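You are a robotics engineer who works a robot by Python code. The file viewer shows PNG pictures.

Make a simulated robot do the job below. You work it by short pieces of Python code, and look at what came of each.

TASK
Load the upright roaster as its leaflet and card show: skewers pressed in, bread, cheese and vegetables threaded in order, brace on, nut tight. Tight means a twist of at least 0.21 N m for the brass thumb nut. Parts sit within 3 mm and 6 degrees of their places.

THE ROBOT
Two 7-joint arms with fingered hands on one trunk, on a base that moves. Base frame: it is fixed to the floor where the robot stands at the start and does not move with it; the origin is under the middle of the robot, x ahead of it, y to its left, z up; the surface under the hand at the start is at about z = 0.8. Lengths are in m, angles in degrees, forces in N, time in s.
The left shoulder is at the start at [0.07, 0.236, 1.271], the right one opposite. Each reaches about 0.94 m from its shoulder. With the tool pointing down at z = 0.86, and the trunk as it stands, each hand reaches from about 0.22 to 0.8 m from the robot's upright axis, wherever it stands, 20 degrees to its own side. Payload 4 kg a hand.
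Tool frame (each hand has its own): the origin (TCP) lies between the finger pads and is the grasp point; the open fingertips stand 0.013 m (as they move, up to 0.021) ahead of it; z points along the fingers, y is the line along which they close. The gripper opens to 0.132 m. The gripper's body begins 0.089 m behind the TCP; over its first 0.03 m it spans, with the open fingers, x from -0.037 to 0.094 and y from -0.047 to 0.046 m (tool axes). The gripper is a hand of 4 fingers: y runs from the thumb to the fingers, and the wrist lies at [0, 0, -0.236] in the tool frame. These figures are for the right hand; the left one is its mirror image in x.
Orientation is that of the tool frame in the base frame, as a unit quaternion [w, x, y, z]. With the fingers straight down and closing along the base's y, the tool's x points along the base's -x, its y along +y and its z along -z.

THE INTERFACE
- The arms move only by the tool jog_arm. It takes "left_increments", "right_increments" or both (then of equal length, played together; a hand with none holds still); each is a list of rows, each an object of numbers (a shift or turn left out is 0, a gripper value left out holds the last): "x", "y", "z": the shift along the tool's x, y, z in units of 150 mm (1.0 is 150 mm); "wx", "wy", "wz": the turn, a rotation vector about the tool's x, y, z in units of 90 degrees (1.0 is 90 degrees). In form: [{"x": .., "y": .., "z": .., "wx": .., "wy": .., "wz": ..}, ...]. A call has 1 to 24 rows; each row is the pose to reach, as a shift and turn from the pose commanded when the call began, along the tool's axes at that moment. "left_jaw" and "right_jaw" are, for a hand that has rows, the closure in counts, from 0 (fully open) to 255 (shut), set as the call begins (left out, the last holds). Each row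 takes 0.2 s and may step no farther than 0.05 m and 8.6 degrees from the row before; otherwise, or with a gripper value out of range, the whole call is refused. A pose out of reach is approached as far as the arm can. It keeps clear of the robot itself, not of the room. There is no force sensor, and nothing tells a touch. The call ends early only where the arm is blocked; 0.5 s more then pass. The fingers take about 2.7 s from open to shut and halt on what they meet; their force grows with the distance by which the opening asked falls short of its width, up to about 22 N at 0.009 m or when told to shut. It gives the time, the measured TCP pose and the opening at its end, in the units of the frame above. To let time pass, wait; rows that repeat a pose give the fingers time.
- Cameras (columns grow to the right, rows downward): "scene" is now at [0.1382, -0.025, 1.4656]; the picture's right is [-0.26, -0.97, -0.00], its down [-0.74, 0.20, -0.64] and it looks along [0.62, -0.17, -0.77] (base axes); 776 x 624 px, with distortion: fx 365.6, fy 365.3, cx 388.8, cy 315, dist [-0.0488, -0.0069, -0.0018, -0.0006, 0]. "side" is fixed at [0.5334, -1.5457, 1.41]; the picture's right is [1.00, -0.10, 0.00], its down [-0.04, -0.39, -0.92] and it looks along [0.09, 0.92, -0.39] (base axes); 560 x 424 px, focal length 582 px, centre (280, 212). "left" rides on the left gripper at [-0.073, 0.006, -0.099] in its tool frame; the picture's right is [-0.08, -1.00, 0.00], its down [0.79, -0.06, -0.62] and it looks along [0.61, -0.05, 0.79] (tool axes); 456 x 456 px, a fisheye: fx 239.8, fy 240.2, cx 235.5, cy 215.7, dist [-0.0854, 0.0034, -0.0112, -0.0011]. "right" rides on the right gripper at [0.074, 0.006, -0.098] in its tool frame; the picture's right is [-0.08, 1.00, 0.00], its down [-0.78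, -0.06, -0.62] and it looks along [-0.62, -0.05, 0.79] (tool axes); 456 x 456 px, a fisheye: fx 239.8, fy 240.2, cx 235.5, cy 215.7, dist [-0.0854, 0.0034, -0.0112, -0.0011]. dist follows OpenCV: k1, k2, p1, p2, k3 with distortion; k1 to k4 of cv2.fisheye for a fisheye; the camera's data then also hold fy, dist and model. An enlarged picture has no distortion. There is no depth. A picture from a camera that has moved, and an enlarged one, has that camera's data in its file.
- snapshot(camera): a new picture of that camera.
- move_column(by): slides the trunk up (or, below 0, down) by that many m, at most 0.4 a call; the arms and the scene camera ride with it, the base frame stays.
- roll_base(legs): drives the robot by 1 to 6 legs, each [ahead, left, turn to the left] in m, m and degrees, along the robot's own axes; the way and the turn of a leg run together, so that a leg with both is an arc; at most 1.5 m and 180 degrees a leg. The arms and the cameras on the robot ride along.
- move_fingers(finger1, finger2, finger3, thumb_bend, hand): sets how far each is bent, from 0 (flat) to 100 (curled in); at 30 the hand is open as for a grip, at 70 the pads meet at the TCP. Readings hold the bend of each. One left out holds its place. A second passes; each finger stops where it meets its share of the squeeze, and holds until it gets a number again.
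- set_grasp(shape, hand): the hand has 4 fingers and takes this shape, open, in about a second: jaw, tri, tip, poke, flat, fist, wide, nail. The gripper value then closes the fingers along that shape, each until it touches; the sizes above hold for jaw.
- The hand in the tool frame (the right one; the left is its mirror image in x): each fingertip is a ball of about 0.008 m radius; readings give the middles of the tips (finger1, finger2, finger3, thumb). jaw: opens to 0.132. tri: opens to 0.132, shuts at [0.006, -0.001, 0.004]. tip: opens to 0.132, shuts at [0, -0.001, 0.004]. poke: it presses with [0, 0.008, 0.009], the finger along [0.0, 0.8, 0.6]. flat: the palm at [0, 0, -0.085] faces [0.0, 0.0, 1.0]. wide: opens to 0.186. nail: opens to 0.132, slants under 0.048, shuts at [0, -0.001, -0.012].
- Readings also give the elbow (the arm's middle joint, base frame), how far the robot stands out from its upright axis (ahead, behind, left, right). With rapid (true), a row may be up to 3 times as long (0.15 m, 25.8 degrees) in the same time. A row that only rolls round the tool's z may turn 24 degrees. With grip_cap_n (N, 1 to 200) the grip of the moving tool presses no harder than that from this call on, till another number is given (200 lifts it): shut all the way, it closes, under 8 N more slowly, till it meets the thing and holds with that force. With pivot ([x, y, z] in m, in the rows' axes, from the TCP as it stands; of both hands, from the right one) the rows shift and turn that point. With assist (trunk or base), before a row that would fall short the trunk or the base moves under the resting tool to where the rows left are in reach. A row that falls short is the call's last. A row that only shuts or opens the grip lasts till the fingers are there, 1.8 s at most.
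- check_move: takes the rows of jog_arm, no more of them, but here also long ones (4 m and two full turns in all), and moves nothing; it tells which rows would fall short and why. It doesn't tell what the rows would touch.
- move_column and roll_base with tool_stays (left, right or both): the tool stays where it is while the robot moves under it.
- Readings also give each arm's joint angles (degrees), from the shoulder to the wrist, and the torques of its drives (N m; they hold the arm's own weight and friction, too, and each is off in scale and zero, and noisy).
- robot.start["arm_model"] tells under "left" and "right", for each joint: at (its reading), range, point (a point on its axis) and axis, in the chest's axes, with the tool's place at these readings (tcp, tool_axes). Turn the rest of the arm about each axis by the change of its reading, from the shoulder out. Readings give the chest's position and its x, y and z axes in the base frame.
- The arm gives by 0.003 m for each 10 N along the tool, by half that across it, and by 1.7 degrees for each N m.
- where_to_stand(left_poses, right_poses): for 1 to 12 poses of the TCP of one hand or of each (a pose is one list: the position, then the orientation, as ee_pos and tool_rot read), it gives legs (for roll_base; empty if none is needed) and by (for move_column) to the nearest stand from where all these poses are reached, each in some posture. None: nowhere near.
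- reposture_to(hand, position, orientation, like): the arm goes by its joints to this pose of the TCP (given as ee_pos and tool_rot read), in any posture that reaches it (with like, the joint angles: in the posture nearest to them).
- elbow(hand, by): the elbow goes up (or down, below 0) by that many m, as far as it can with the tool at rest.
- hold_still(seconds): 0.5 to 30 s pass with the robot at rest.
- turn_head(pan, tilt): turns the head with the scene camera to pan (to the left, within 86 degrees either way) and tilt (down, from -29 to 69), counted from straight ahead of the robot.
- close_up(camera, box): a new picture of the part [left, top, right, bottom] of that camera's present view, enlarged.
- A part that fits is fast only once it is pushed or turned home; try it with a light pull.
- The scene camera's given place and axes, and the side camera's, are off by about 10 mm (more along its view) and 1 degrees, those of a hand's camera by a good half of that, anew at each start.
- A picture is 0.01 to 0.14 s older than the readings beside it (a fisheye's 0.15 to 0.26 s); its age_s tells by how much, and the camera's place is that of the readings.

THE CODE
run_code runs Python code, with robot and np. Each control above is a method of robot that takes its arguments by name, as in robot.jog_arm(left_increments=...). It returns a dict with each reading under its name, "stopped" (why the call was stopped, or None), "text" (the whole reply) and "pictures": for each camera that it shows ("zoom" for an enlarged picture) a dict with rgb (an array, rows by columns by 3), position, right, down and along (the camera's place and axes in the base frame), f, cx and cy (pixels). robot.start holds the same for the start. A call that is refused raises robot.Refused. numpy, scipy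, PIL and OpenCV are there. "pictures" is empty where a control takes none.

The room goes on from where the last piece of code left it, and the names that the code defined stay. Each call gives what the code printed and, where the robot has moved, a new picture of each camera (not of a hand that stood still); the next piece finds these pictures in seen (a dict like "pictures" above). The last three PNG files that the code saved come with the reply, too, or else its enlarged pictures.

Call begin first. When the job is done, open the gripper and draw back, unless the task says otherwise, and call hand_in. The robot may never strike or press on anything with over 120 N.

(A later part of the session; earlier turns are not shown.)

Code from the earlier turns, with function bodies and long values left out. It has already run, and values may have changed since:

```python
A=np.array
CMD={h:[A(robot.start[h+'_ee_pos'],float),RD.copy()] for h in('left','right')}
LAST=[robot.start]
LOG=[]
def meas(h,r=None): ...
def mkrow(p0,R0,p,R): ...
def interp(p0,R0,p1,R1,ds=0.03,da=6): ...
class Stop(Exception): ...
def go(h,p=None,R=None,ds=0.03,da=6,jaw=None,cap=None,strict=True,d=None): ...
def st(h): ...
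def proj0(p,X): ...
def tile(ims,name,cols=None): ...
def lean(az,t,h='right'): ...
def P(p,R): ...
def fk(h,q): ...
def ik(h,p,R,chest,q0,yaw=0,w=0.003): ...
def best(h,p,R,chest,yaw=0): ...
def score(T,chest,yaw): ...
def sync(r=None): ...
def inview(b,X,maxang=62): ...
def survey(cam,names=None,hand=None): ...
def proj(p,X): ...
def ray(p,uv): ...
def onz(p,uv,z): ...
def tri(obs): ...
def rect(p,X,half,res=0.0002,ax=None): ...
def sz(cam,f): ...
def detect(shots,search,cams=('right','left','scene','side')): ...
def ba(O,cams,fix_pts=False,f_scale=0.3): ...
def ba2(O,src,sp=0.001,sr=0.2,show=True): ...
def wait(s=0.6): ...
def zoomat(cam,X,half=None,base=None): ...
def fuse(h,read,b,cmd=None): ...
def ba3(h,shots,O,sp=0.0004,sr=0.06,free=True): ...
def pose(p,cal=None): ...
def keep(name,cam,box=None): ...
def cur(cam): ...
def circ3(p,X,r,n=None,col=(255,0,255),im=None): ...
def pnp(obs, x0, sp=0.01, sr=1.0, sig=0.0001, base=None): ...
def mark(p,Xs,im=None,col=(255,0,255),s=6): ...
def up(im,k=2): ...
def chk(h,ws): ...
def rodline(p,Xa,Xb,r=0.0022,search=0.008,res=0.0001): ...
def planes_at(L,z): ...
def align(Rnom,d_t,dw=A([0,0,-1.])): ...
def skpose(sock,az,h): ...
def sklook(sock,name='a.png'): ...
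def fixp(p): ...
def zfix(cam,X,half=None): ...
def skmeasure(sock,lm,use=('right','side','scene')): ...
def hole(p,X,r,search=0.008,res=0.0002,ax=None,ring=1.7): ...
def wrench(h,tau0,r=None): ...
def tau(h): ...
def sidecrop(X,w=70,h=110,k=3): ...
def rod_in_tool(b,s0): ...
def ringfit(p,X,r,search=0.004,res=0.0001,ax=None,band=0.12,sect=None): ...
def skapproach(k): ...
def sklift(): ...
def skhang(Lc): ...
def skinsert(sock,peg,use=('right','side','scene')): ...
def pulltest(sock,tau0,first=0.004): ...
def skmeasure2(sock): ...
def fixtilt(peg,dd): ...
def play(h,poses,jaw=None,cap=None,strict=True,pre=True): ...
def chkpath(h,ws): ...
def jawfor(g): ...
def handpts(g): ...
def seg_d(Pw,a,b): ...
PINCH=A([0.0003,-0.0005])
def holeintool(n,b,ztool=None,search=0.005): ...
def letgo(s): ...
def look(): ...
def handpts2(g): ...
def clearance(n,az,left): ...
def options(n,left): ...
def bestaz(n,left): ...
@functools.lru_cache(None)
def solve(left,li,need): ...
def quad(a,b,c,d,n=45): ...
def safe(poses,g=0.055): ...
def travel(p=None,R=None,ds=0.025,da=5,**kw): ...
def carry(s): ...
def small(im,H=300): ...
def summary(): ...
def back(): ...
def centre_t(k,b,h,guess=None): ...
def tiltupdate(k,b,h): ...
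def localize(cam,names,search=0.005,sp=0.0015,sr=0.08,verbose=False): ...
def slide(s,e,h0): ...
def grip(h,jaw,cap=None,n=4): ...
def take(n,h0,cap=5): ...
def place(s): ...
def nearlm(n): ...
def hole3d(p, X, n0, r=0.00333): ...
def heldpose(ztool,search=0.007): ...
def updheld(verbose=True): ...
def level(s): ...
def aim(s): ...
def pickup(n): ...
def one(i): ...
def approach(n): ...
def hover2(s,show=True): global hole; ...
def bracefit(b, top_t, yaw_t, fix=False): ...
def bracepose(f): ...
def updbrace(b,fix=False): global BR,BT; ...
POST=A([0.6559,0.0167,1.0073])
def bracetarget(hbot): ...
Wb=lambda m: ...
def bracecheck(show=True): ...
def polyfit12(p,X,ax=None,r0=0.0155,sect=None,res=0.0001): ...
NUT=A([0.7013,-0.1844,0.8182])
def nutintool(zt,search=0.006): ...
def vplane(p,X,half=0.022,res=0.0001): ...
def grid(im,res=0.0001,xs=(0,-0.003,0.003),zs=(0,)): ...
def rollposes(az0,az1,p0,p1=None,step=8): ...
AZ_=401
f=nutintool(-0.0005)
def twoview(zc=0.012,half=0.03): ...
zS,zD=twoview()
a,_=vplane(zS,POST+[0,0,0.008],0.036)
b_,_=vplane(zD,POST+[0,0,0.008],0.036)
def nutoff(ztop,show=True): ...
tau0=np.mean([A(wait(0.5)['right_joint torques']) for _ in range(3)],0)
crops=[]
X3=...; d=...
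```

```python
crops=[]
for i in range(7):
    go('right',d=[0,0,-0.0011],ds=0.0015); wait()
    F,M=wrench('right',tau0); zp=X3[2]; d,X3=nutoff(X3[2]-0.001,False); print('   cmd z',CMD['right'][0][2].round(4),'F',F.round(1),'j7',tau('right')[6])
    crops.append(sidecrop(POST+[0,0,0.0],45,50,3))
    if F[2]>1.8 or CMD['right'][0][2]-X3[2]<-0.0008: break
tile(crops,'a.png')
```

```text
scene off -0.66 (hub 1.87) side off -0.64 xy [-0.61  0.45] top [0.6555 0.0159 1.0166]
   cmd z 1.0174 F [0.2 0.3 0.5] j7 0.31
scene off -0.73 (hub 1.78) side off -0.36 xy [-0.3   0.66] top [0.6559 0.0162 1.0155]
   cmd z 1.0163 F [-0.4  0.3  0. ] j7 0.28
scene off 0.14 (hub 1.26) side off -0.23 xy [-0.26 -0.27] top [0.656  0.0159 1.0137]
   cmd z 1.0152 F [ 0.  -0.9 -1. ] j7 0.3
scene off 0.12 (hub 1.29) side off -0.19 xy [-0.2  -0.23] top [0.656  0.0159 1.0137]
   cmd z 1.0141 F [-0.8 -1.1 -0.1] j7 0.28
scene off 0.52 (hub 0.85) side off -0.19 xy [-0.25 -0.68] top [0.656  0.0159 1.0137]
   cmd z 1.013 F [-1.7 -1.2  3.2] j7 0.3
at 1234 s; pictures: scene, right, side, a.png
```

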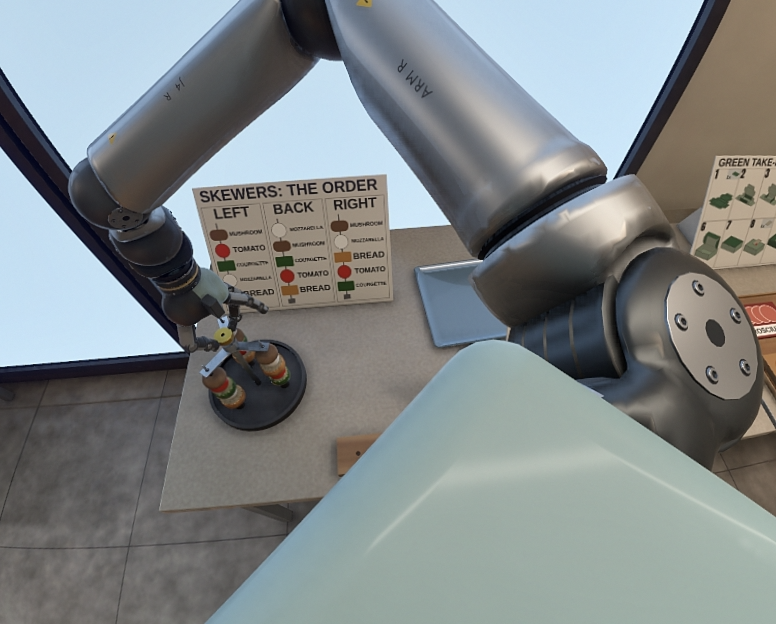

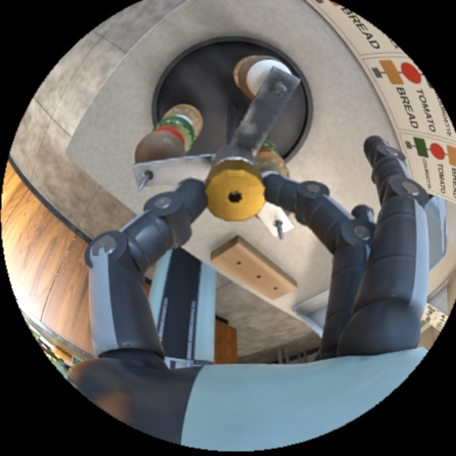

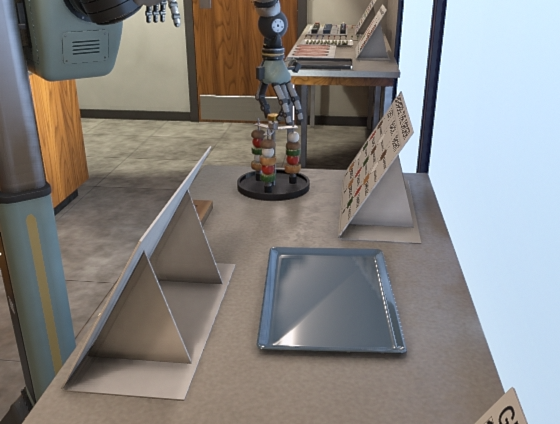

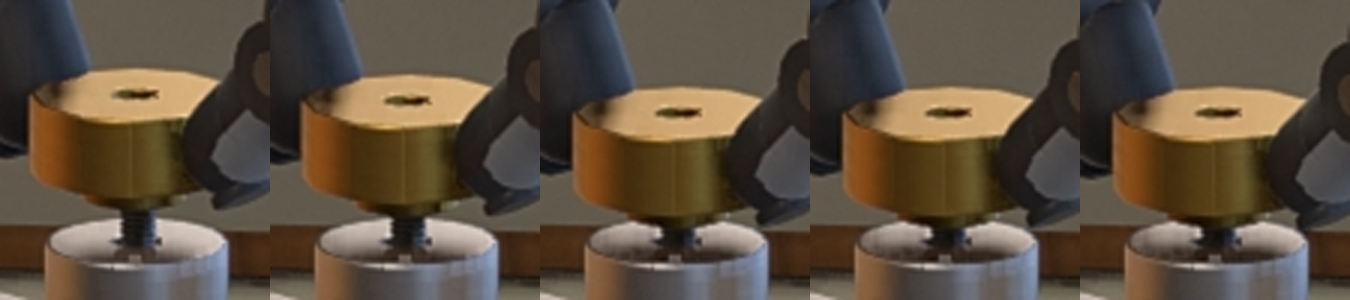

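```python
def nutz(zg):
    cur('side'); zD=zoomat('side',POST); hd=hole(zD,A([POST[0],POST[1],zg]),0.0034,0.004,res=0.0001,ring=1.5)
    o,dd=ray(zD,hd['uv']) if False else (pose(zD)[0],hd['X']-pose(zD)[0]); t=((POST[:2]-o[:2])@dd[:2])/(dd[:2]@dd[:2]); return (o+t*dd)[2],hd['score']
def turn(daz,pitch=0.001,step=8):
    global AZ_
    p0=CMD['right'][0]; play('right',rollposes(AZ_,AZ_-daz,p0,p0-[0,0,pitch*daz/360],step),pre=False); AZ_-=daz; t1=tau('right')[6]; r=wait(0.5)
    F,M=wrench('right',tau0); pm,Rm=meas('right')
    print('az %.0f j7 %.1f tau7 %.2f %.2f F'%(AZ_,r['right_joint angles'][6],t1,tau('right')[6]),F.round(1),'err',((pm-CMD['right'][0])*1000).round(1),'gap',r['right_finger_gap'],'nutz %.4f %.2f'%nutz(NZ))
    return F
NZ=1.0137; print(nutz(NZ)); crops=[]
for daz in (16,30,45,45,45,45,45):
    F=turn(daz); crops.append(sidecrop(POST+[0,0,0.0],45,50,3))
    if np.hypot(*F[:2])>8 or abs(tau('right')[6]-0.3)>0.15: break
tile(crops,'a.png')
```

```text
(np.float64(1.0134799929862863), np.float32(1.0331445))
az 385 j7 -98.8 tau7 0.31 0.30 F [ 0.2 -1.7  2.4] err [-0.1 -0.8 -1. ] gap 0.0275 nutz 1.0134 0.65
az 355 j7 -70.8 tau7 0.33 0.33 F [ 0.2 -1.6  3. ] err [-0.1 -1.  -1.1] gap 0.0274 nutz 1.0140 0.11
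az 310 j7 -28.6 tau7 0.32 0.30 F [ 1.7 -1.1  1. ] err [ 0.5 -1.2 -1.3] gap 0.0274 nutz 1.0132 1.03
az 265 j7 16.1 tau7 0.34 0.32 F [ 2.6 -1.  -0.3] err [ 0.2 -1.2 -1.3] gap 0.0276 nutz 1.0131 0.97
az 220 j7 61.6 tau7 0.29 0.29 F [ 2.7  1.2 -0.4] err [-0.7 -1.3 -1. ] gap 0.0275 nutz 1.0130 0.99
az 175 j7 106.8 tau7 0.36 0.27 F [ 1.4  0.8 -0.6] err [-0.4 -0.9 -0.9] gap 0.0271 nutz 1.0146 -0.02
az 130 j7 151.6 tau7 0.34 0.28 F [ 2.3 -0.3  0.2] err [-1.2 -1.2 -1.5] gap 0.0266 nutz 1.0127 1.03
at 1247 s; pictures: scene, right, side, a.png
```

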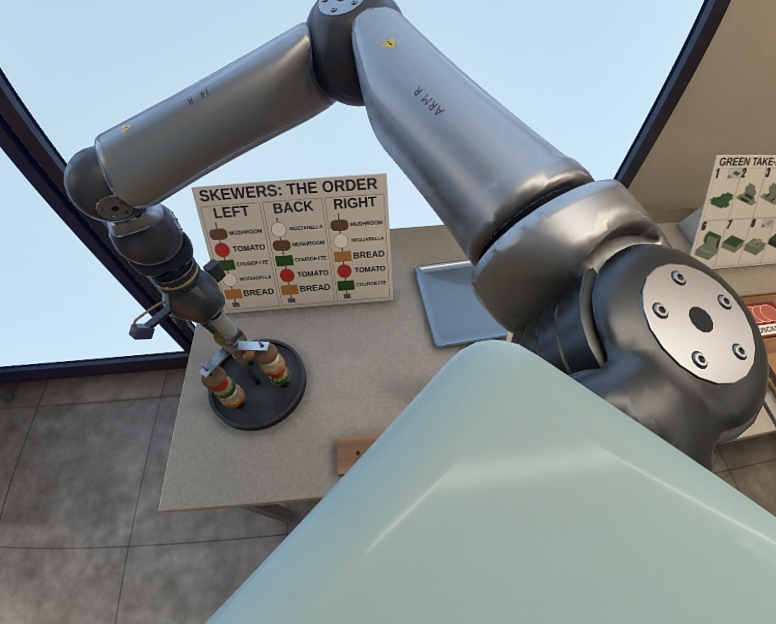

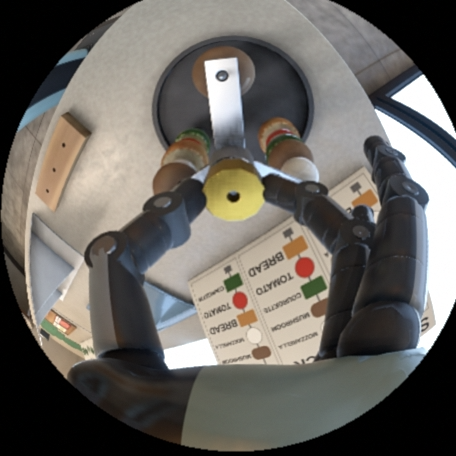

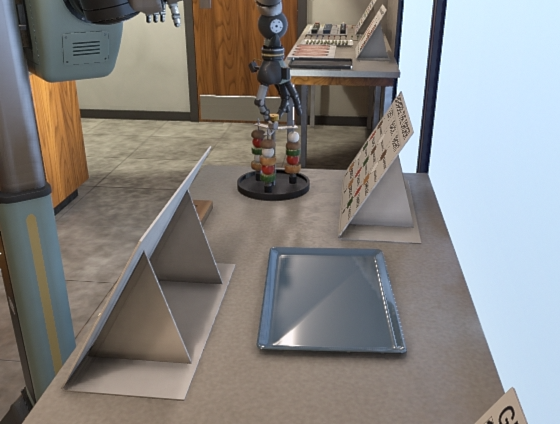

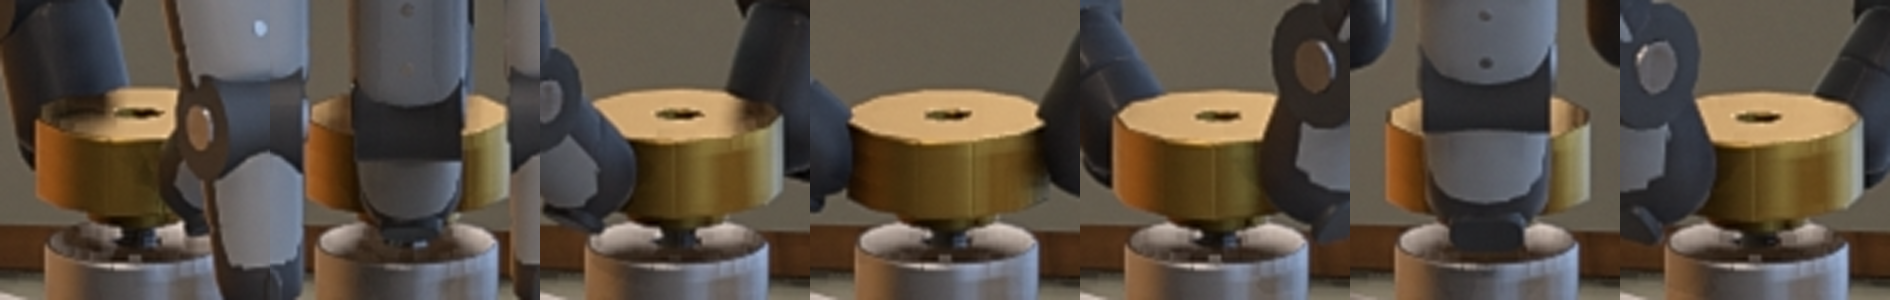

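```python
def regrip(back,cap=12):
    global AZ_,tau0,NZ
    r=grip('right',jawfor(0.041),cap=200,n=3)
    if r['right_finger_gap']<0.038: raise Stop('not open')
    p0=CMD['right'][0]; play('right',rollposes(AZ_,AZ_+back,p0,p0,15),pre=False); AZ_+=back; wait()
    z,sc=nutz(NZ); 
    if sc>0.5: NZ=z
    for it in range(3):
        b=cur('right'); f=nutintool(CMD['right'][0][2]-0.0012-NZ); 
        # depth from the size of the top face
        o=pose(f['z'])[0]; Xn=o+(f['X']-o)*0.01532/f['ap']; t=f['b']['tR'].T@(Xn-f['b']['tp'])
        azt=np.degrees(np.arctan2(f['b']['tR'][1,0],f['b']['tR'][0,0])); fl=(f['flat']-azt+15)%30-15
        print('  nut in tool',(f['t']*1000).round(2),(t*1000).round(2),'flat %.1f rms %.2f'%(fl,f['rms']),'nutz %.4f'%NZ,'j7',LAST[0]['right_joint angles'][6])
        d=f['b']['tR']@np.r_[f['t'][:2]-PINCH,0]; d[2]=(NZ-0.0005)-CMD['right'][0][2]
        if it==2 or (np.abs(d[:2]).max()<0.0006 and abs(d[2])<0.0005 and abs(fl)<2): break
        if abs(fl)>=2: AZ_+=fl
        go('right',CMD['right'][0]+d*[0.7,0.7,1],lean(AZ_,0),ds=0.002); wait()
    tau0=np.mean([A(wait(0.5)['right_joint torques']) for _ in range(3)],0)
    r=grip('right',jawfor(0.014),cap=cap,n=6); r=wait(0.5); print('  gap',r['right_finger_gap'],'F',wrench('right',tau0)[0].round(1),'tau7',tau0[6].round(3),tau('right')[6])
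    return f
NZ=1.0127; f=regrip(300)
tile([f['vis'],sidecrop(POST+[0,0,0.0],70,50,4)],'a.png')
```

```text
nut in tool [-1.05  0.81 -1.69] [-1.54  0.79 -0.96] flat -1.2 rms 0.10 nutz 1.0127 j7 -141.3
  nut in tool [-0.26  0.62 -1.7 ] [-0.86  0.59 -0.8 ] flat -1.2 rms 0.10 nutz 1.0127 j7 -141.3
  nut in tool [ 0.17 -1.01 -1.7 ] [-0.2  -1.04 -1.14] flat -1.2 rms 0.19 nutz 1.0127 j7 -141.5
  gap 0.0284 F [-0.8 -0.2 -1.3] tau7 0.267 0.33
at 1262 s; pictures: scene, right, side, a.png
```

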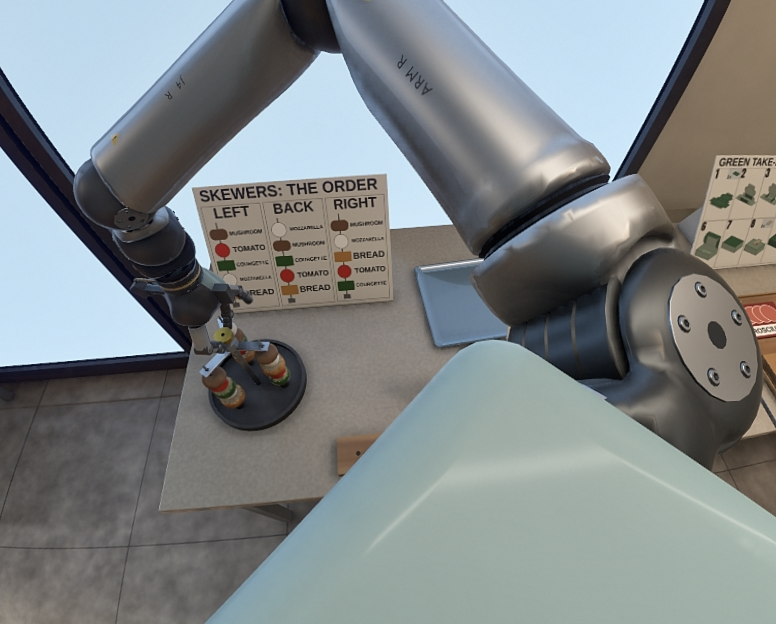

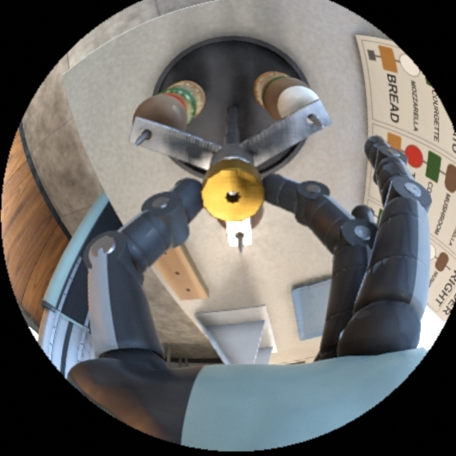

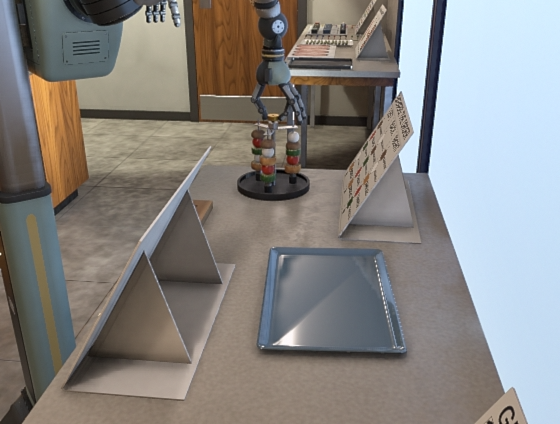

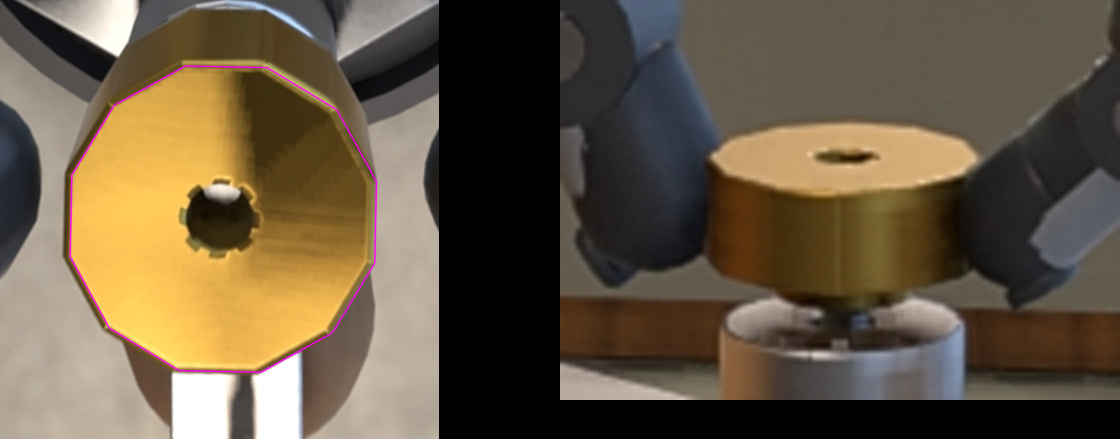

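```python
def stroke(ds):
    global NZ
    for daz in ds:
        F=turn(daz)
        if np.hypot(*F[:2])>9 or abs(F[2])>9 or abs(tau('right')[6]-0.3)>0.11: print('halt'); return False
        NZ-=daz/360*0.001
    return True
ok=stroke([30,45,45,45,45,45,45])
if ok: f=regrip(300)
tile([f['vis'],sidecrop(POST+[0,0,0.0],70,50,4)],'a.png')
```

```text
az 400 j7 -113.9 tau7 0.35 0.36 F [-1.1  2.5 -2.6] err [-1.9 -0.6 -2.7] gap 0.0285 nutz 1.0126 1.03
az 355 j7 -71.3 tau7 0.32 0.32 F [ 0.2  2.5 -3. ] err [-2.  -0.2 -1.8] gap 0.0281 nutz 1.0115 0.02
az 310 j7 -28.8 tau7 0.31 0.33 F [ 0.8  4.  -5.2] err [-2.4  0.8 -3.5] gap 0.028 nutz 1.0123 1.07
az 265 j7 16.7 tau7 0.33 0.34 F [ 1.4  5.4 -5.7] err [-2.   1.  -3.3] gap 0.0278 nutz 1.0122 1.03
az 220 j7 62.2 tau7 0.30 0.34 F [ 2.4  4.2 -5. ] err [-1.5 -0.3 -2.7] gap 0.0277 nutz 1.0122 1.07
az 175 j7 106.5 tau7 0.26 0.27 F [ 2.1  2.4 -3.8] err [-0.5 -0.5 -2.3] gap 0.0274 nutz 1.0126 -0.01
az 130 j7 151.3 tau7 0.32 0.25 F [ 1.7 -0.2 -2.9] err [-1.3 -1.6 -2.2] gap 0.0276 nutz 1.0119 1.03
  nut in tool [ 0.91 -1.32 -1.7 ] [ 0.02 -1.4  -0.35] flat 6.2 rms 0.17 nutz 1.0119 j7 -141.9
  nut in tool [ 1.07 -0.24 -1.7 ] [ 0.1  -0.31 -0.21] flat 0.1 rms 0.14 nutz 1.0119 j7 -147.9
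  nut in tool [ 0.5  -0.43 -1.7 ] [ 0.59 -0.43 -1.83] flat 0.8 rms 0.29 nutz 1.0119 j7 -147.8
  gap 0.0253 F [-1.6  0.2 -0.3] tau7 0.303 0.25
at 1291 s; pictures: scene, right, side, a.png
```

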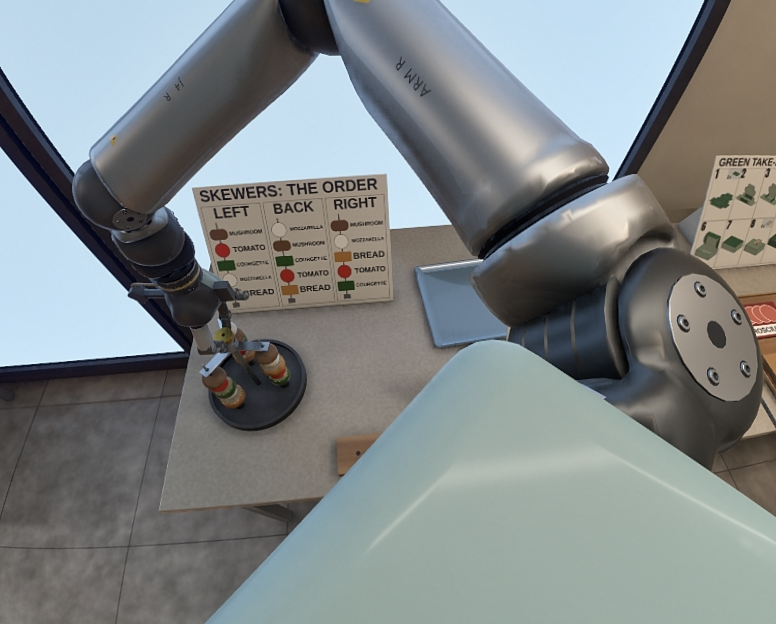

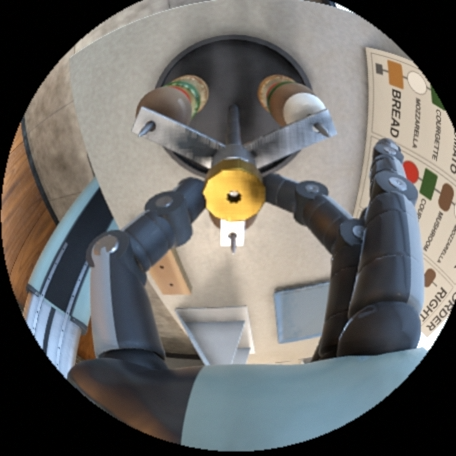

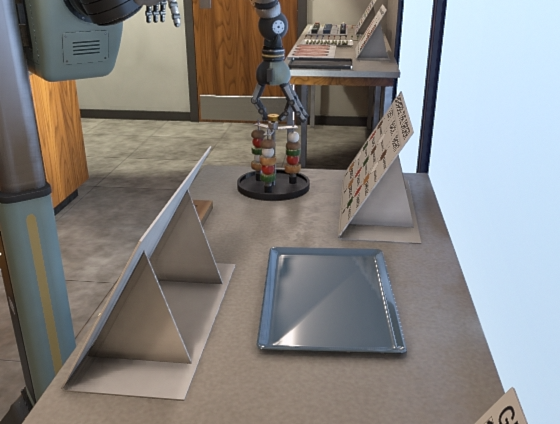

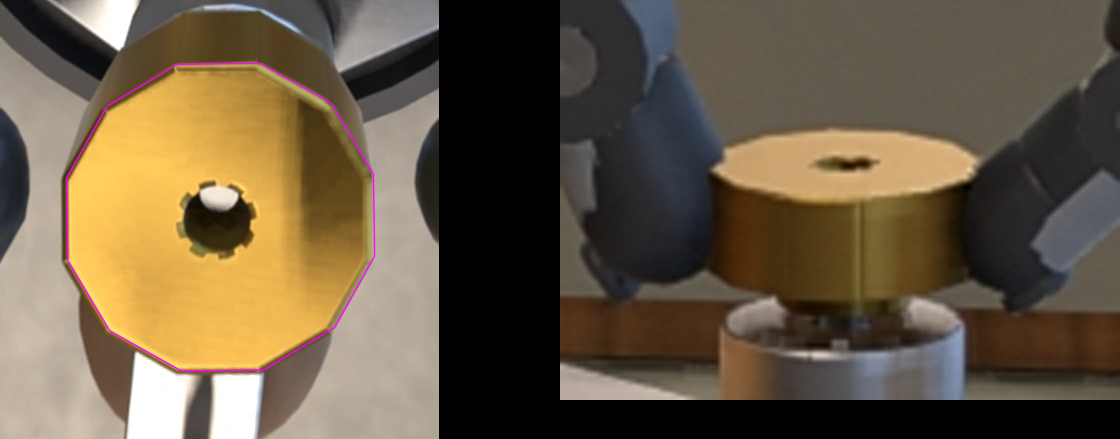

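```python
ok=stroke([36,45,45,45,45,45,45])
if ok: f=regrip(300)
tile([f['vis'],sidecrop(POST+[0,0,0.0],70,50,4)],'a.png')
```

```text
az 400 j7 -114.5 tau7 0.35 0.32 F [-2.4 -0.5 -1.2] err [-1.6 -2.  -0.8] gap 0.024 nutz 1.0118 1.01
az 355 j7 -72.0 tau7 0.30 0.29 F [-1.   0.8 -3. ] err [-1.7 -0.8 -1.4] gap 0.0239 nutz 1.0109 -0.00
az 310 j7 -28.2 tau7 0.29 0.31 F [ 2.3  3.1 -4.1] err [-1.9 -0.6 -1.5] gap 0.0238 nutz 1.0115 1.06
az 265 j7 15.7 tau7 0.33 0.27 F [ 3.4  2.5 -4. ] err [-1.6 -0.6 -1.4] gap 0.0238 nutz 1.0114 0.98
az 220 j7 61.0 tau7 0.31 0.34 F [ 2.1  2.2 -3.8] err [-1.3 -0.8 -1.4] gap 0.0237 nutz 1.0113 1.03
az 175 j7 106.6 tau7 0.30 0.28 F [ 1.9  2.3 -3.1] err [-1.4 -1.2 -1.3] gap 0.0232 nutz 1.0114 -0.01
az 130 j7 150.9 tau7 0.34 0.26 F [ 3.4  2.4 -3.8] err [-0.7 -1.  -2.7] gap 0.0237 nutz 1.0110 0.98
  nut in tool [-0.26 -0.24 -1.67] [-0.79 -0.28 -0.87] flat 3.7 rms 0.15 nutz 1.0110 j7 -141.6
  nut in tool [ 1.07 -0.42 -1.7 ] [ 1.   -0.43 -1.59] flat 1.5 rms 0.20 nutz 1.0110 j7 -144.9
  nut in tool [ 0.29 -0.52 -1.7 ] [-0.66 -0.59 -0.25] flat 0.1 rms 0.12 nutz 1.0110 j7 -144.9
  gap 0.0258 F [ 0.6 -1.4 -0.1] tau7 0.313 0.35
at 1319 s; pictures: scene, side, a.png
```

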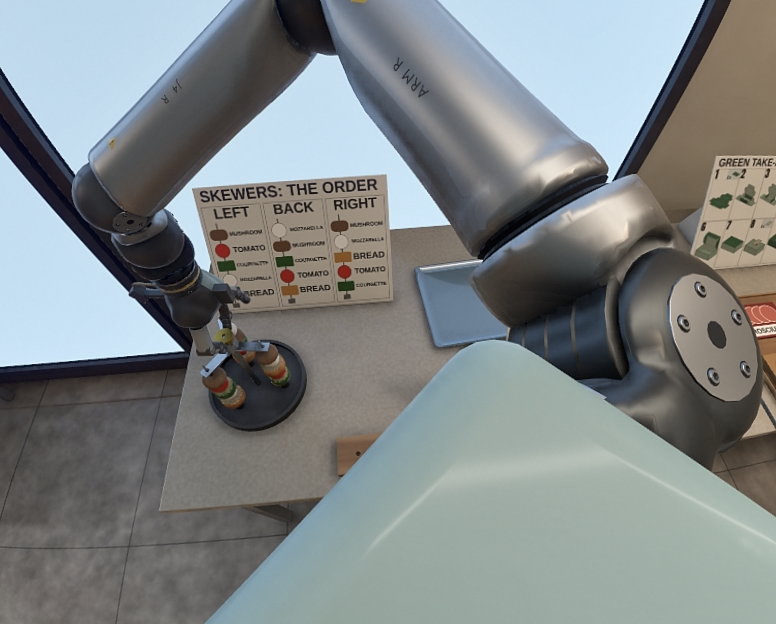

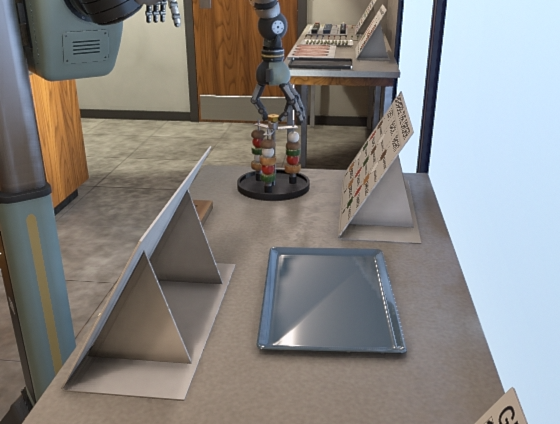

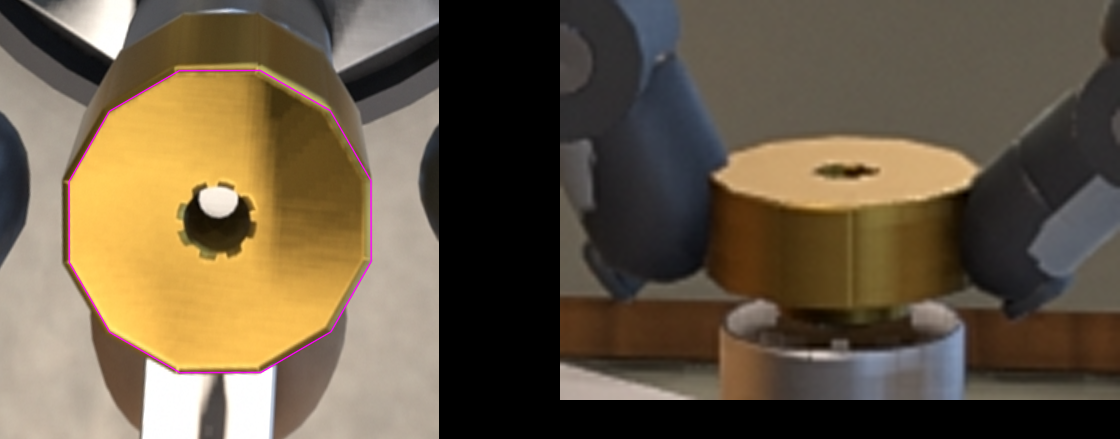

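```python
n=13; ok=stroke([(AZ_-130)/n]*n)
if ok: f=regrip(300)
tile([f['vis'],sidecrop(POST+[0,0,0.0],70,50,4)],'a.png')
```

```text
az 410 j7 -123.7 tau7 0.34 0.28 F [-0.2 -1.9 -0.8] err [-0.9 -1.2 -1.6] gap 0.0257 nutz 1.0110 1.03
az 387 j7 -101.9 tau7 0.33 0.32 F [ 0.1 -1.9 -1. ] err [-1.1 -1.3 -1.6] gap 0.0256 nutz 1.0109 0.80
az 364 j7 -80.3 tau7 0.36 0.25 F [ 0.2 -1.2 -2.2] err [-1.4 -1.3 -1.4] gap 0.0254 nutz 1.0120 0.12
az 340 j7 -57.9 tau7 0.30 0.27 F [ 0.  -0.7 -2.6] err [-2.3 -1.3 -2.9] gap 0.0254 nutz 1.0117 -0.03
az 317 j7 -36.0 tau7 0.29 0.34 F [ 0.2 -0.5 -1.7] err [-2.2 -0.9 -2.8] gap 0.0253 nutz 1.0108 0.94
az 294 j7 -12.2 tau7 0.32 0.33 F [-0.4 -0.8 -2.3] err [-2.  -0.6 -1.7] gap 0.0249 nutz 1.0107 1.07
az 270 j7 11.2 tau7 0.33 0.31 F [-0.1  0.7 -1.4] err [-1.9 -0.6 -2. ] gap 0.0249 nutz 1.0106 1.05
az 247 j7 35.0 tau7 0.31 0.32 F [ 0.7  2.2 -2.3] err [-2.  -0.7 -2.1] gap 0.0249 nutz 1.0105 1.05
az 223 j7 58.2 tau7 0.36 0.31 F [-0.6  1.9 -1.7] err [-1.7 -0.8 -3. ] gap 0.0249 nutz 1.0104 0.99
az 200 j7 81.5 tau7 0.38 0.34 F [ 0.2  3.  -4. ] err [-1.5 -0.9 -2.7] gap 0.0249 nutz 1.0102 0.03
az 177 j7 105.0 tau7 0.34 0.34 F [ 0.8  2.9 -2.4] err [-1.4 -0.9 -2.9] gap 0.0252 nutz 1.0111 -0.01
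az 153 j7 128.6 tau7 0.37 0.26 F [ 2.3  3.1 -2.7] err [-1.5 -1.  -3. ] gap 0.0252 nutz 1.0102 0.10
az 130 j7 151.0 tau7 0.29 0.31 F [ 3.3  2.3 -2.5] err [-1.4 -1.2 -3. ] gap 0.0252 nutz 1.0102 1.10
  nut in tool [-0.86 -0.3  -1.75] [-1.44 -0.34 -0.88] flat -1.3 rms 0.14 nutz 1.0102 j7 -142.0
  nut in tool [ 0.59 -0.6  -1.7 ] [-0.17 -0.66 -0.53] flat -0.6 rms 0.20 nutz 1.0102 j7 -142.0
  gap 0.0294 F [-1.1  0.1 -1.3] tau7 0.297 0.33
at 1352 s; pictures: scene, right, side, a.png
```

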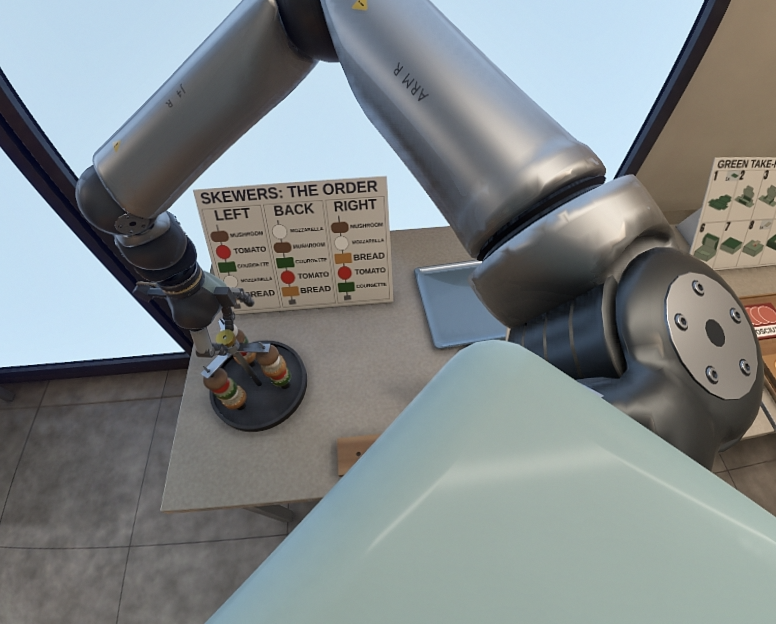

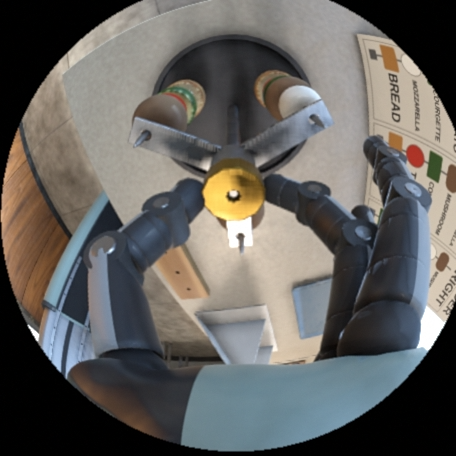

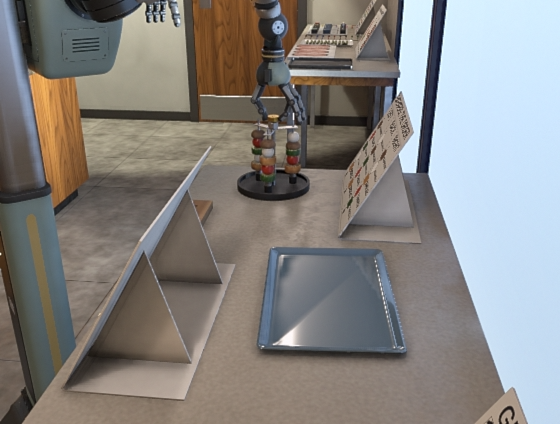

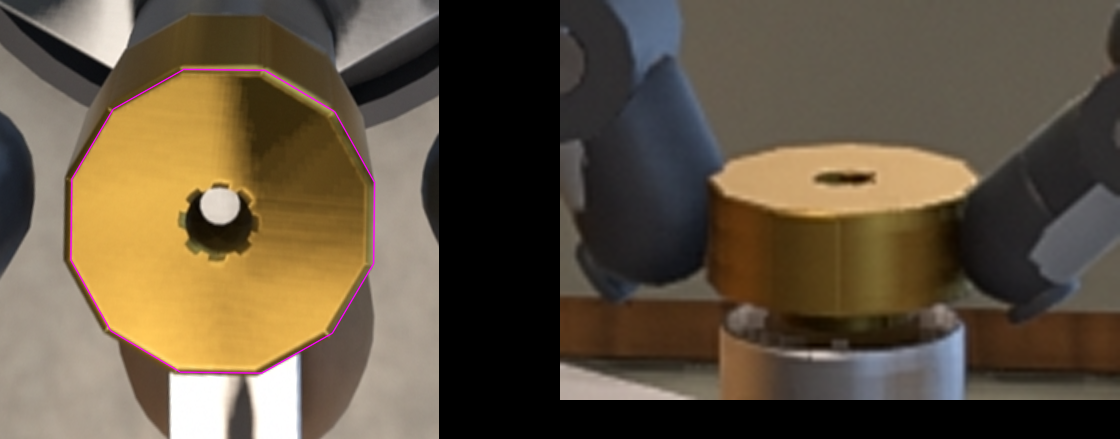

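```python
r=grip('right',jawfor(0.010),cap=200,n=4); r=wait(1.0); print(r['right_finger_gap'],r['right_fingertips'],wrench('right',tau0)[0].round(1))
ok=stroke([15]*20)
f=nutintool(-0.0015); print(f['t']*1000,f['flat'],AZ_%30,LAST[0]['right_fingertips'])
tile([f['z']['rgb'],sidecrop(POST+[0,0,0.0],70,50,4)],'a.png')
```

```text
0.0291 [[0.0232, 0.0778, 0.0044], [0.0002, 0.0198, 0.0036], [-0.0235, 0.078, 0.004], [0.0001, -0.0214, 0.0036]] [-1.8 -1.6 -0.4]
az 415 j7 -128.1 tau7 0.35 0.35 F [-1.8  0.4 -1.5] err [-2.8 -0.5 -3.6] gap 0.0291 nutz 1.0102 1.15
az 400 j7 -114.2 tau7 0.35 0.32 F [-0.9  1.1 -2.6] err [-2.2 -1.  -2.4] gap 0.0291 nutz 1.0101 1.11
az 385 j7 -100.2 tau7 0.34 0.35 F [-1.7  1.7 -2. ] err [-2.4 -0.7 -2.4] gap 0.0291 nutz 1.0101 0.90
az 370 j7 -86.3 tau7 0.34 0.31 F [-2.1  1.2 -3.4] err [-3.   0.5 -2.5] gap 0.0291 nutz 1.0092 -0.01
az 355 j7 -71.7 tau7 0.30 0.34 F [-1.4  2.9 -4.1] err [-3.   0.8 -2.4] gap 0.0291 nutz 1.0093 0.05
az 340 j7 -57.5 tau7 0.28 0.31 F [-1.3  6.  -5.3] err [-3.4  0.9 -2.3] gap 0.0291 nutz 1.0107 -0.05
az 325 j7 -43.7 tau7 0.38 0.31 F [-1.   3.5 -4.4] err [-3.1  1.4 -2.3] gap 0.0291 nutz 1.0099 0.08
az 310 j7 -29.4 tau7 0.37 0.29 F [ 0.8  5.7 -6.2] err [-3.1  0.8 -2.4] gap 0.0291 nutz 1.0099 1.11
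az 295 j7 -13.7 tau7 0.31 0.29 F [ 1.5  5.3 -5.8] err [-2.8  1.  -2.4] gap 0.0291 nutz 1.0099 1.03
az 280 j7 1.4 tau7 0.35 0.30 F [ 1.6  6.7 -6.6] err [-0.9  0.8 -1.5] gap 0.0291 nutz 1.0099 0.96
az 265 j7 16.3 tau7 0.36 0.34 F [ 1.8  4.9 -5.6] err [-0.5  0.8 -1.5] gap 0.029 nutz 1.0098 1.10
az 250 j7 31.4 tau7 0.37 0.30 F [ 2.2  4.6 -5.2] err [-1.   1.3 -1.3] gap 0.0285 nutz 1.0098 0.99
az 235 j7 46.2 tau7 0.30 0.32 F [ 3.4  4.6 -4.8] err [-0.8  0.9 -1.3] gap 0.0285 nutz 1.0097 1.09
az 220 j7 61.0 tau7 0.33 0.34 F [ 4.6  3.7 -4.7] err [-1.2  1.2 -1.9] gap 0.0285 nutz 1.0096 1.07
az 205 j7 76.4 tau7 0.36 0.30 F [ 3.7  4.  -4.7] err [-1.   0.8 -1.8] gap 0.0285 nutz 1.0095 0.69
az 190 j7 90.9 tau7 0.34 0.33 F [ 5.1  4.2 -5.6] err [-1.6 -0.  -2.6] gap 0.028 nutz 1.0096 -0.04
az 175 j7 106.9 tau7 0.36 0.34 F [ 5.1  2.  -3.6] err [-1.7 -0.2 -2.5] gap 0.0282 nutz 1.0101 -0.00
az 160 j7 120.8 tau7 0.32 0.32 F [ 6.   2.3 -4.2] err [ 0.1 -0.1 -2.1] gap 0.0281 nutz 1.0092 0.01
az 145 j7 136.6 tau7 0.36 0.32 F [ 5.3  2.2 -3.6] err [-0.2 -0.5 -2. ] gap 0.0281 nutz 1.0094 0.16
az 130 j7 150.8 tau7 0.27 0.30 F [ 2.1 -0.3 -2.5] err [ 0.3 -1.1 -2.4] gap 0.0281 nutz 1.0094 1.10
[ 2.0663  0.0373 -1.5   ] 16.77750668630121 10.000000000000114 [[0.0237, 0.0785, 0.0027], [-0.0006, 0.0195, 0.0048], [-0.0235, 0.078, 0.004], [-0.0001, -0.0224, 0.0036]]
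at 1380 s; pictures: scene, right, side, a.png
```

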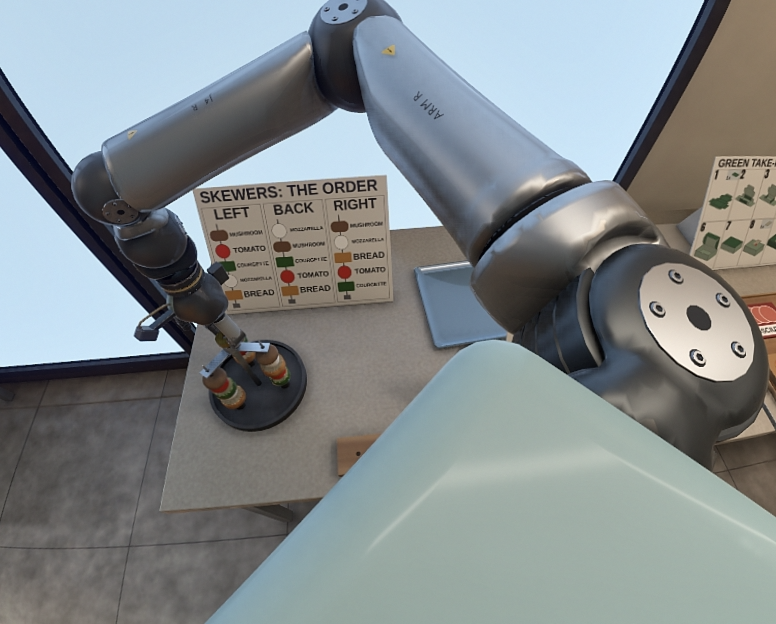

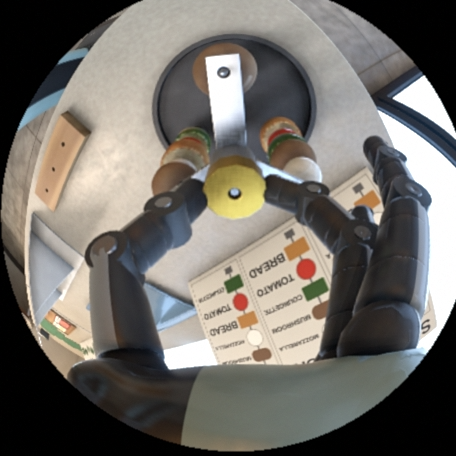

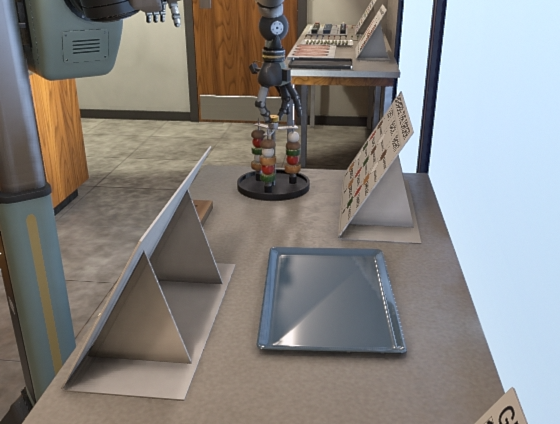

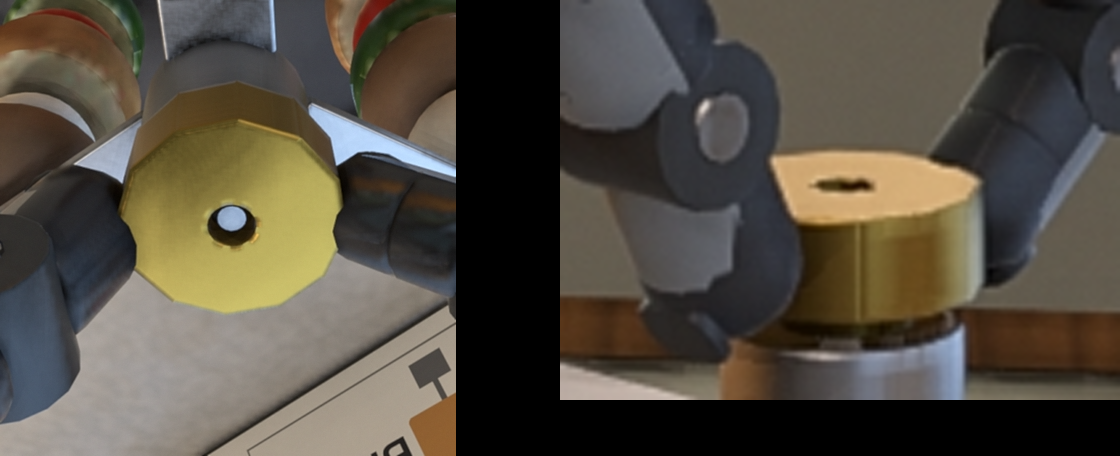

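```python
f=regrip(180,cap=200)
r=grip('right',jawfor(0.010),cap=200,n=3); print(r['right_finger_gap'],r['right_fingertips'])
ok=stroke([12]*15)
f=nutintool(-0.0015); print(f['t']*1000,f['flat'],AZ_%30,LAST[0]['right_fingertips'])
tile([f['z']['rgb'],sidecrop(POST+[0,0,0.0],70,50,4)],'a.png')
```

```text
nut in tool [-1.39 -0.65 -1.78] [-0.67 -0.59 -2.83] flat 7.0 rms 0.13 nutz 1.0095 j7 -22.8
  nut in tool [ 0.18 -0.35 -1.7 ] [ 0.52 -0.33 -2.22] flat 0.2 rms 0.09 nutz 1.0095 j7 -31.0
  gap 0.0284 F [-0.9 -1.7  0.9] tau7 0.307 0.34
0.0284 [[0.024, 0.0777, 0.0031], [-0.0003, 0.0218, 0.0053], [-0.0231, 0.0792, 0.0034], [0.0, -0.0245, 0.0029]]
az 305 j7 -20.0 tau7 0.29 0.34 F [ 0.6 -2.6 -0.2] err [-1.8 -1.1 -1.1] gap 0.0271 nutz 1.0094 1.09
az 293 j7 -9.1 tau7 0.41 0.29 F [ 0.  -1.3  0.3] err [-1.9 -0.8 -1.2] gap 0.0266 nutz 1.0094 1.06
az 281 j7 2.2 tau7 0.35 0.36 F [-0.1 -1.4 -0.5] err [-1.9 -0.8 -1.2] gap 0.0266 nutz 1.0094 1.02
az 269 j7 13.9 tau7 0.48 0.38 F [-0.3 -0.5 -1. ] err [-1.9 -0.5 -1.2] gap 0.0264 nutz 1.0094 1.03
az 257 j7 25.3 tau7 0.46 0.46 F [ 1.1  1.1 -2.2] err [-2.  -0.4 -1.1] gap 0.0266 nutz 1.0094 1.01
halt
[ 0.0059  0.0598 -1.5   ] 4.885862903205265 17.029494890732394 [[0.0234, 0.0769, 0.0037], [-0.0007, 0.02, 0.0048], [-0.0231, 0.0792, 0.0034], [0.0008, -0.0212, 0.0028]]
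at 1399 s; pictures: scene, right, side, a.png
```

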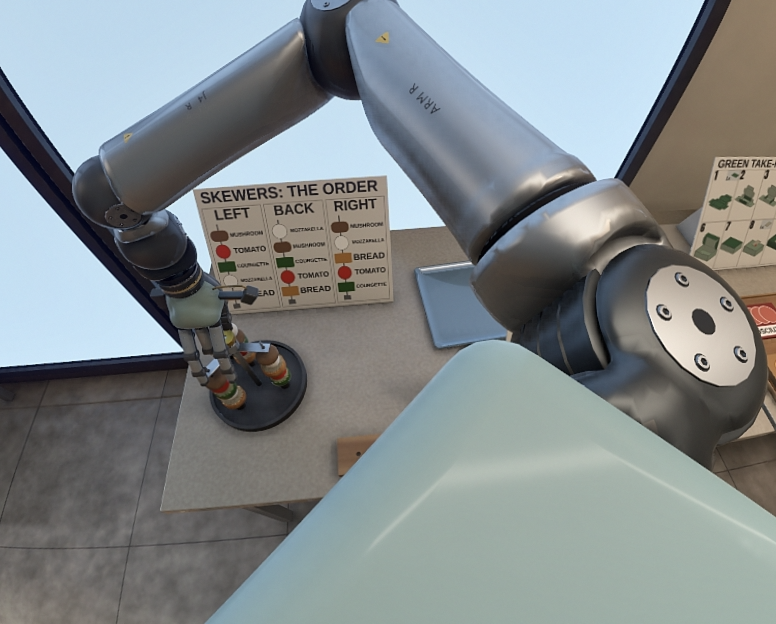

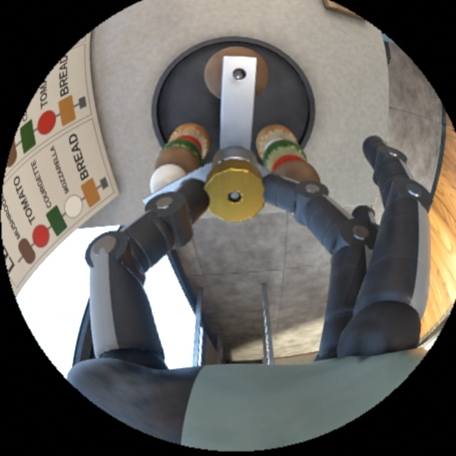

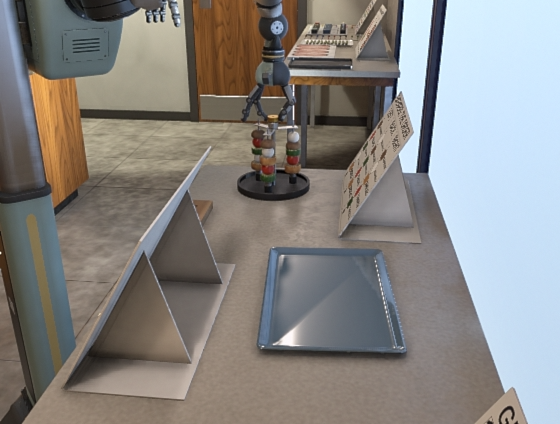

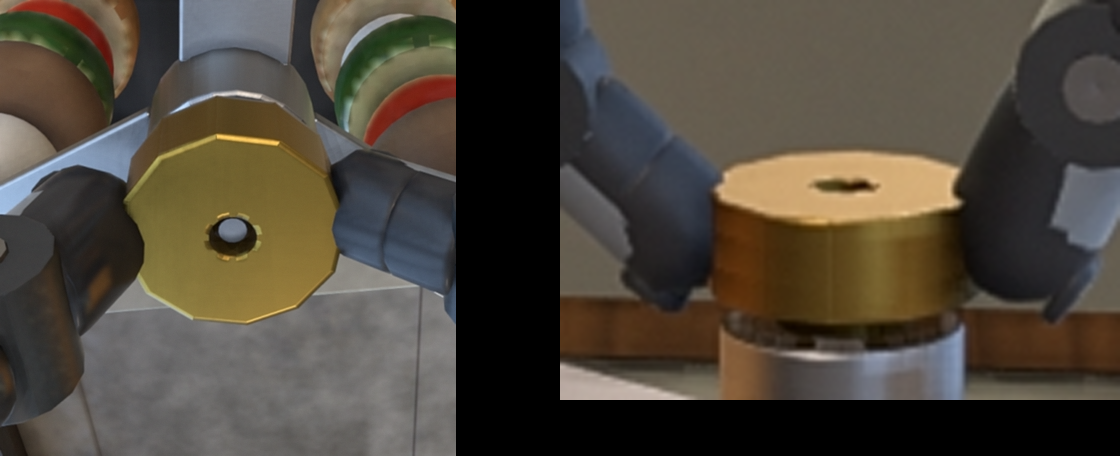

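```python
def t7(n=6): return np.mean([wait(0.5)['right_joint torques'][6] for _ in range(n)])
allt=[l[3]['right_joint torques'][6] for l in LOG[-260:-20] if l[0]=='right']; print('ref',np.mean(allt),np.std(allt))
def tight(daz,n=6):
    global AZ_
    p0=CMD['right'][0]
    if daz: play('right',rollposes(AZ_,AZ_-daz,p0,p0,3),pre=False); AZ_-=daz
    t1=tau('right')[6]; t=t7(n); f=nutintool(-0.0015); r=LAST[0]; azt=np.degrees(np.arctan2(f['b']['tR'][1,0],f['b']['tR'][0,0]))
    print('az %.1f j7 %.1f tau7 %.2f avg %.3f flat %.1f rel %.1f t'%(AZ_,r['right_joint angles'][6],t1,t,f['flat'],(f['flat']-azt)%30),(f['t'][:2]*1000).round(1),'gap',r['right_finger_gap'],'F',wrench('right',tau0)[0].round(1),r['right_fingertips'][1],r['right_fingertips'][3])
    return t,f
ims=[]
for daz in (0,5,5,5):
    t,f=tight(daz); ims.append(f['z']['rgb'])
    if t>0.63: break
tile(ims,'a.png')
```

```text
ref 0.3047083333333333 0.03842631386461915
az 257.0 j7 25.3 tau7 0.46 avg 0.465 flat 4.8 rel 17.7 t [-0.  0.] gap 0.0266 F [ 1.4  1.5 -1.9] [-0.0007, 0.02, 0.0048] [0.0008, -0.0212, 0.0028]
az 252.0 j7 29.9 tau7 0.46 avg 0.465 flat 0.7 rel 18.4 t [ 0.  -0.1] gap 0.0265 F [ 0.8 -0.4 -1.6] [-0.0007, 0.02, 0.0048] [0.0008, -0.0212, 0.0028]
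az 247.0 j7 34.8 tau7 0.52 avg 0.483 flat 27.4 rel 20.3 t [-0.2 -0.6] gap 0.0262 F [ 3.4  0.2 -1.7] [-0.0007, 0.02, 0.0048] [0.0008, -0.0212, 0.0028]
az 242.0 j7 39.5 tau7 0.55 avg 0.472 flat 23.3 rel 21.2 t [-0.7 -0.4] gap 0.0262 F [ 1.2  1.9 -2.8] [-0.0007, 0.02, 0.0048] [0.0008, -0.0212, 0.0028]
at 1414 s; pictures: scene, right, side, a.png
```

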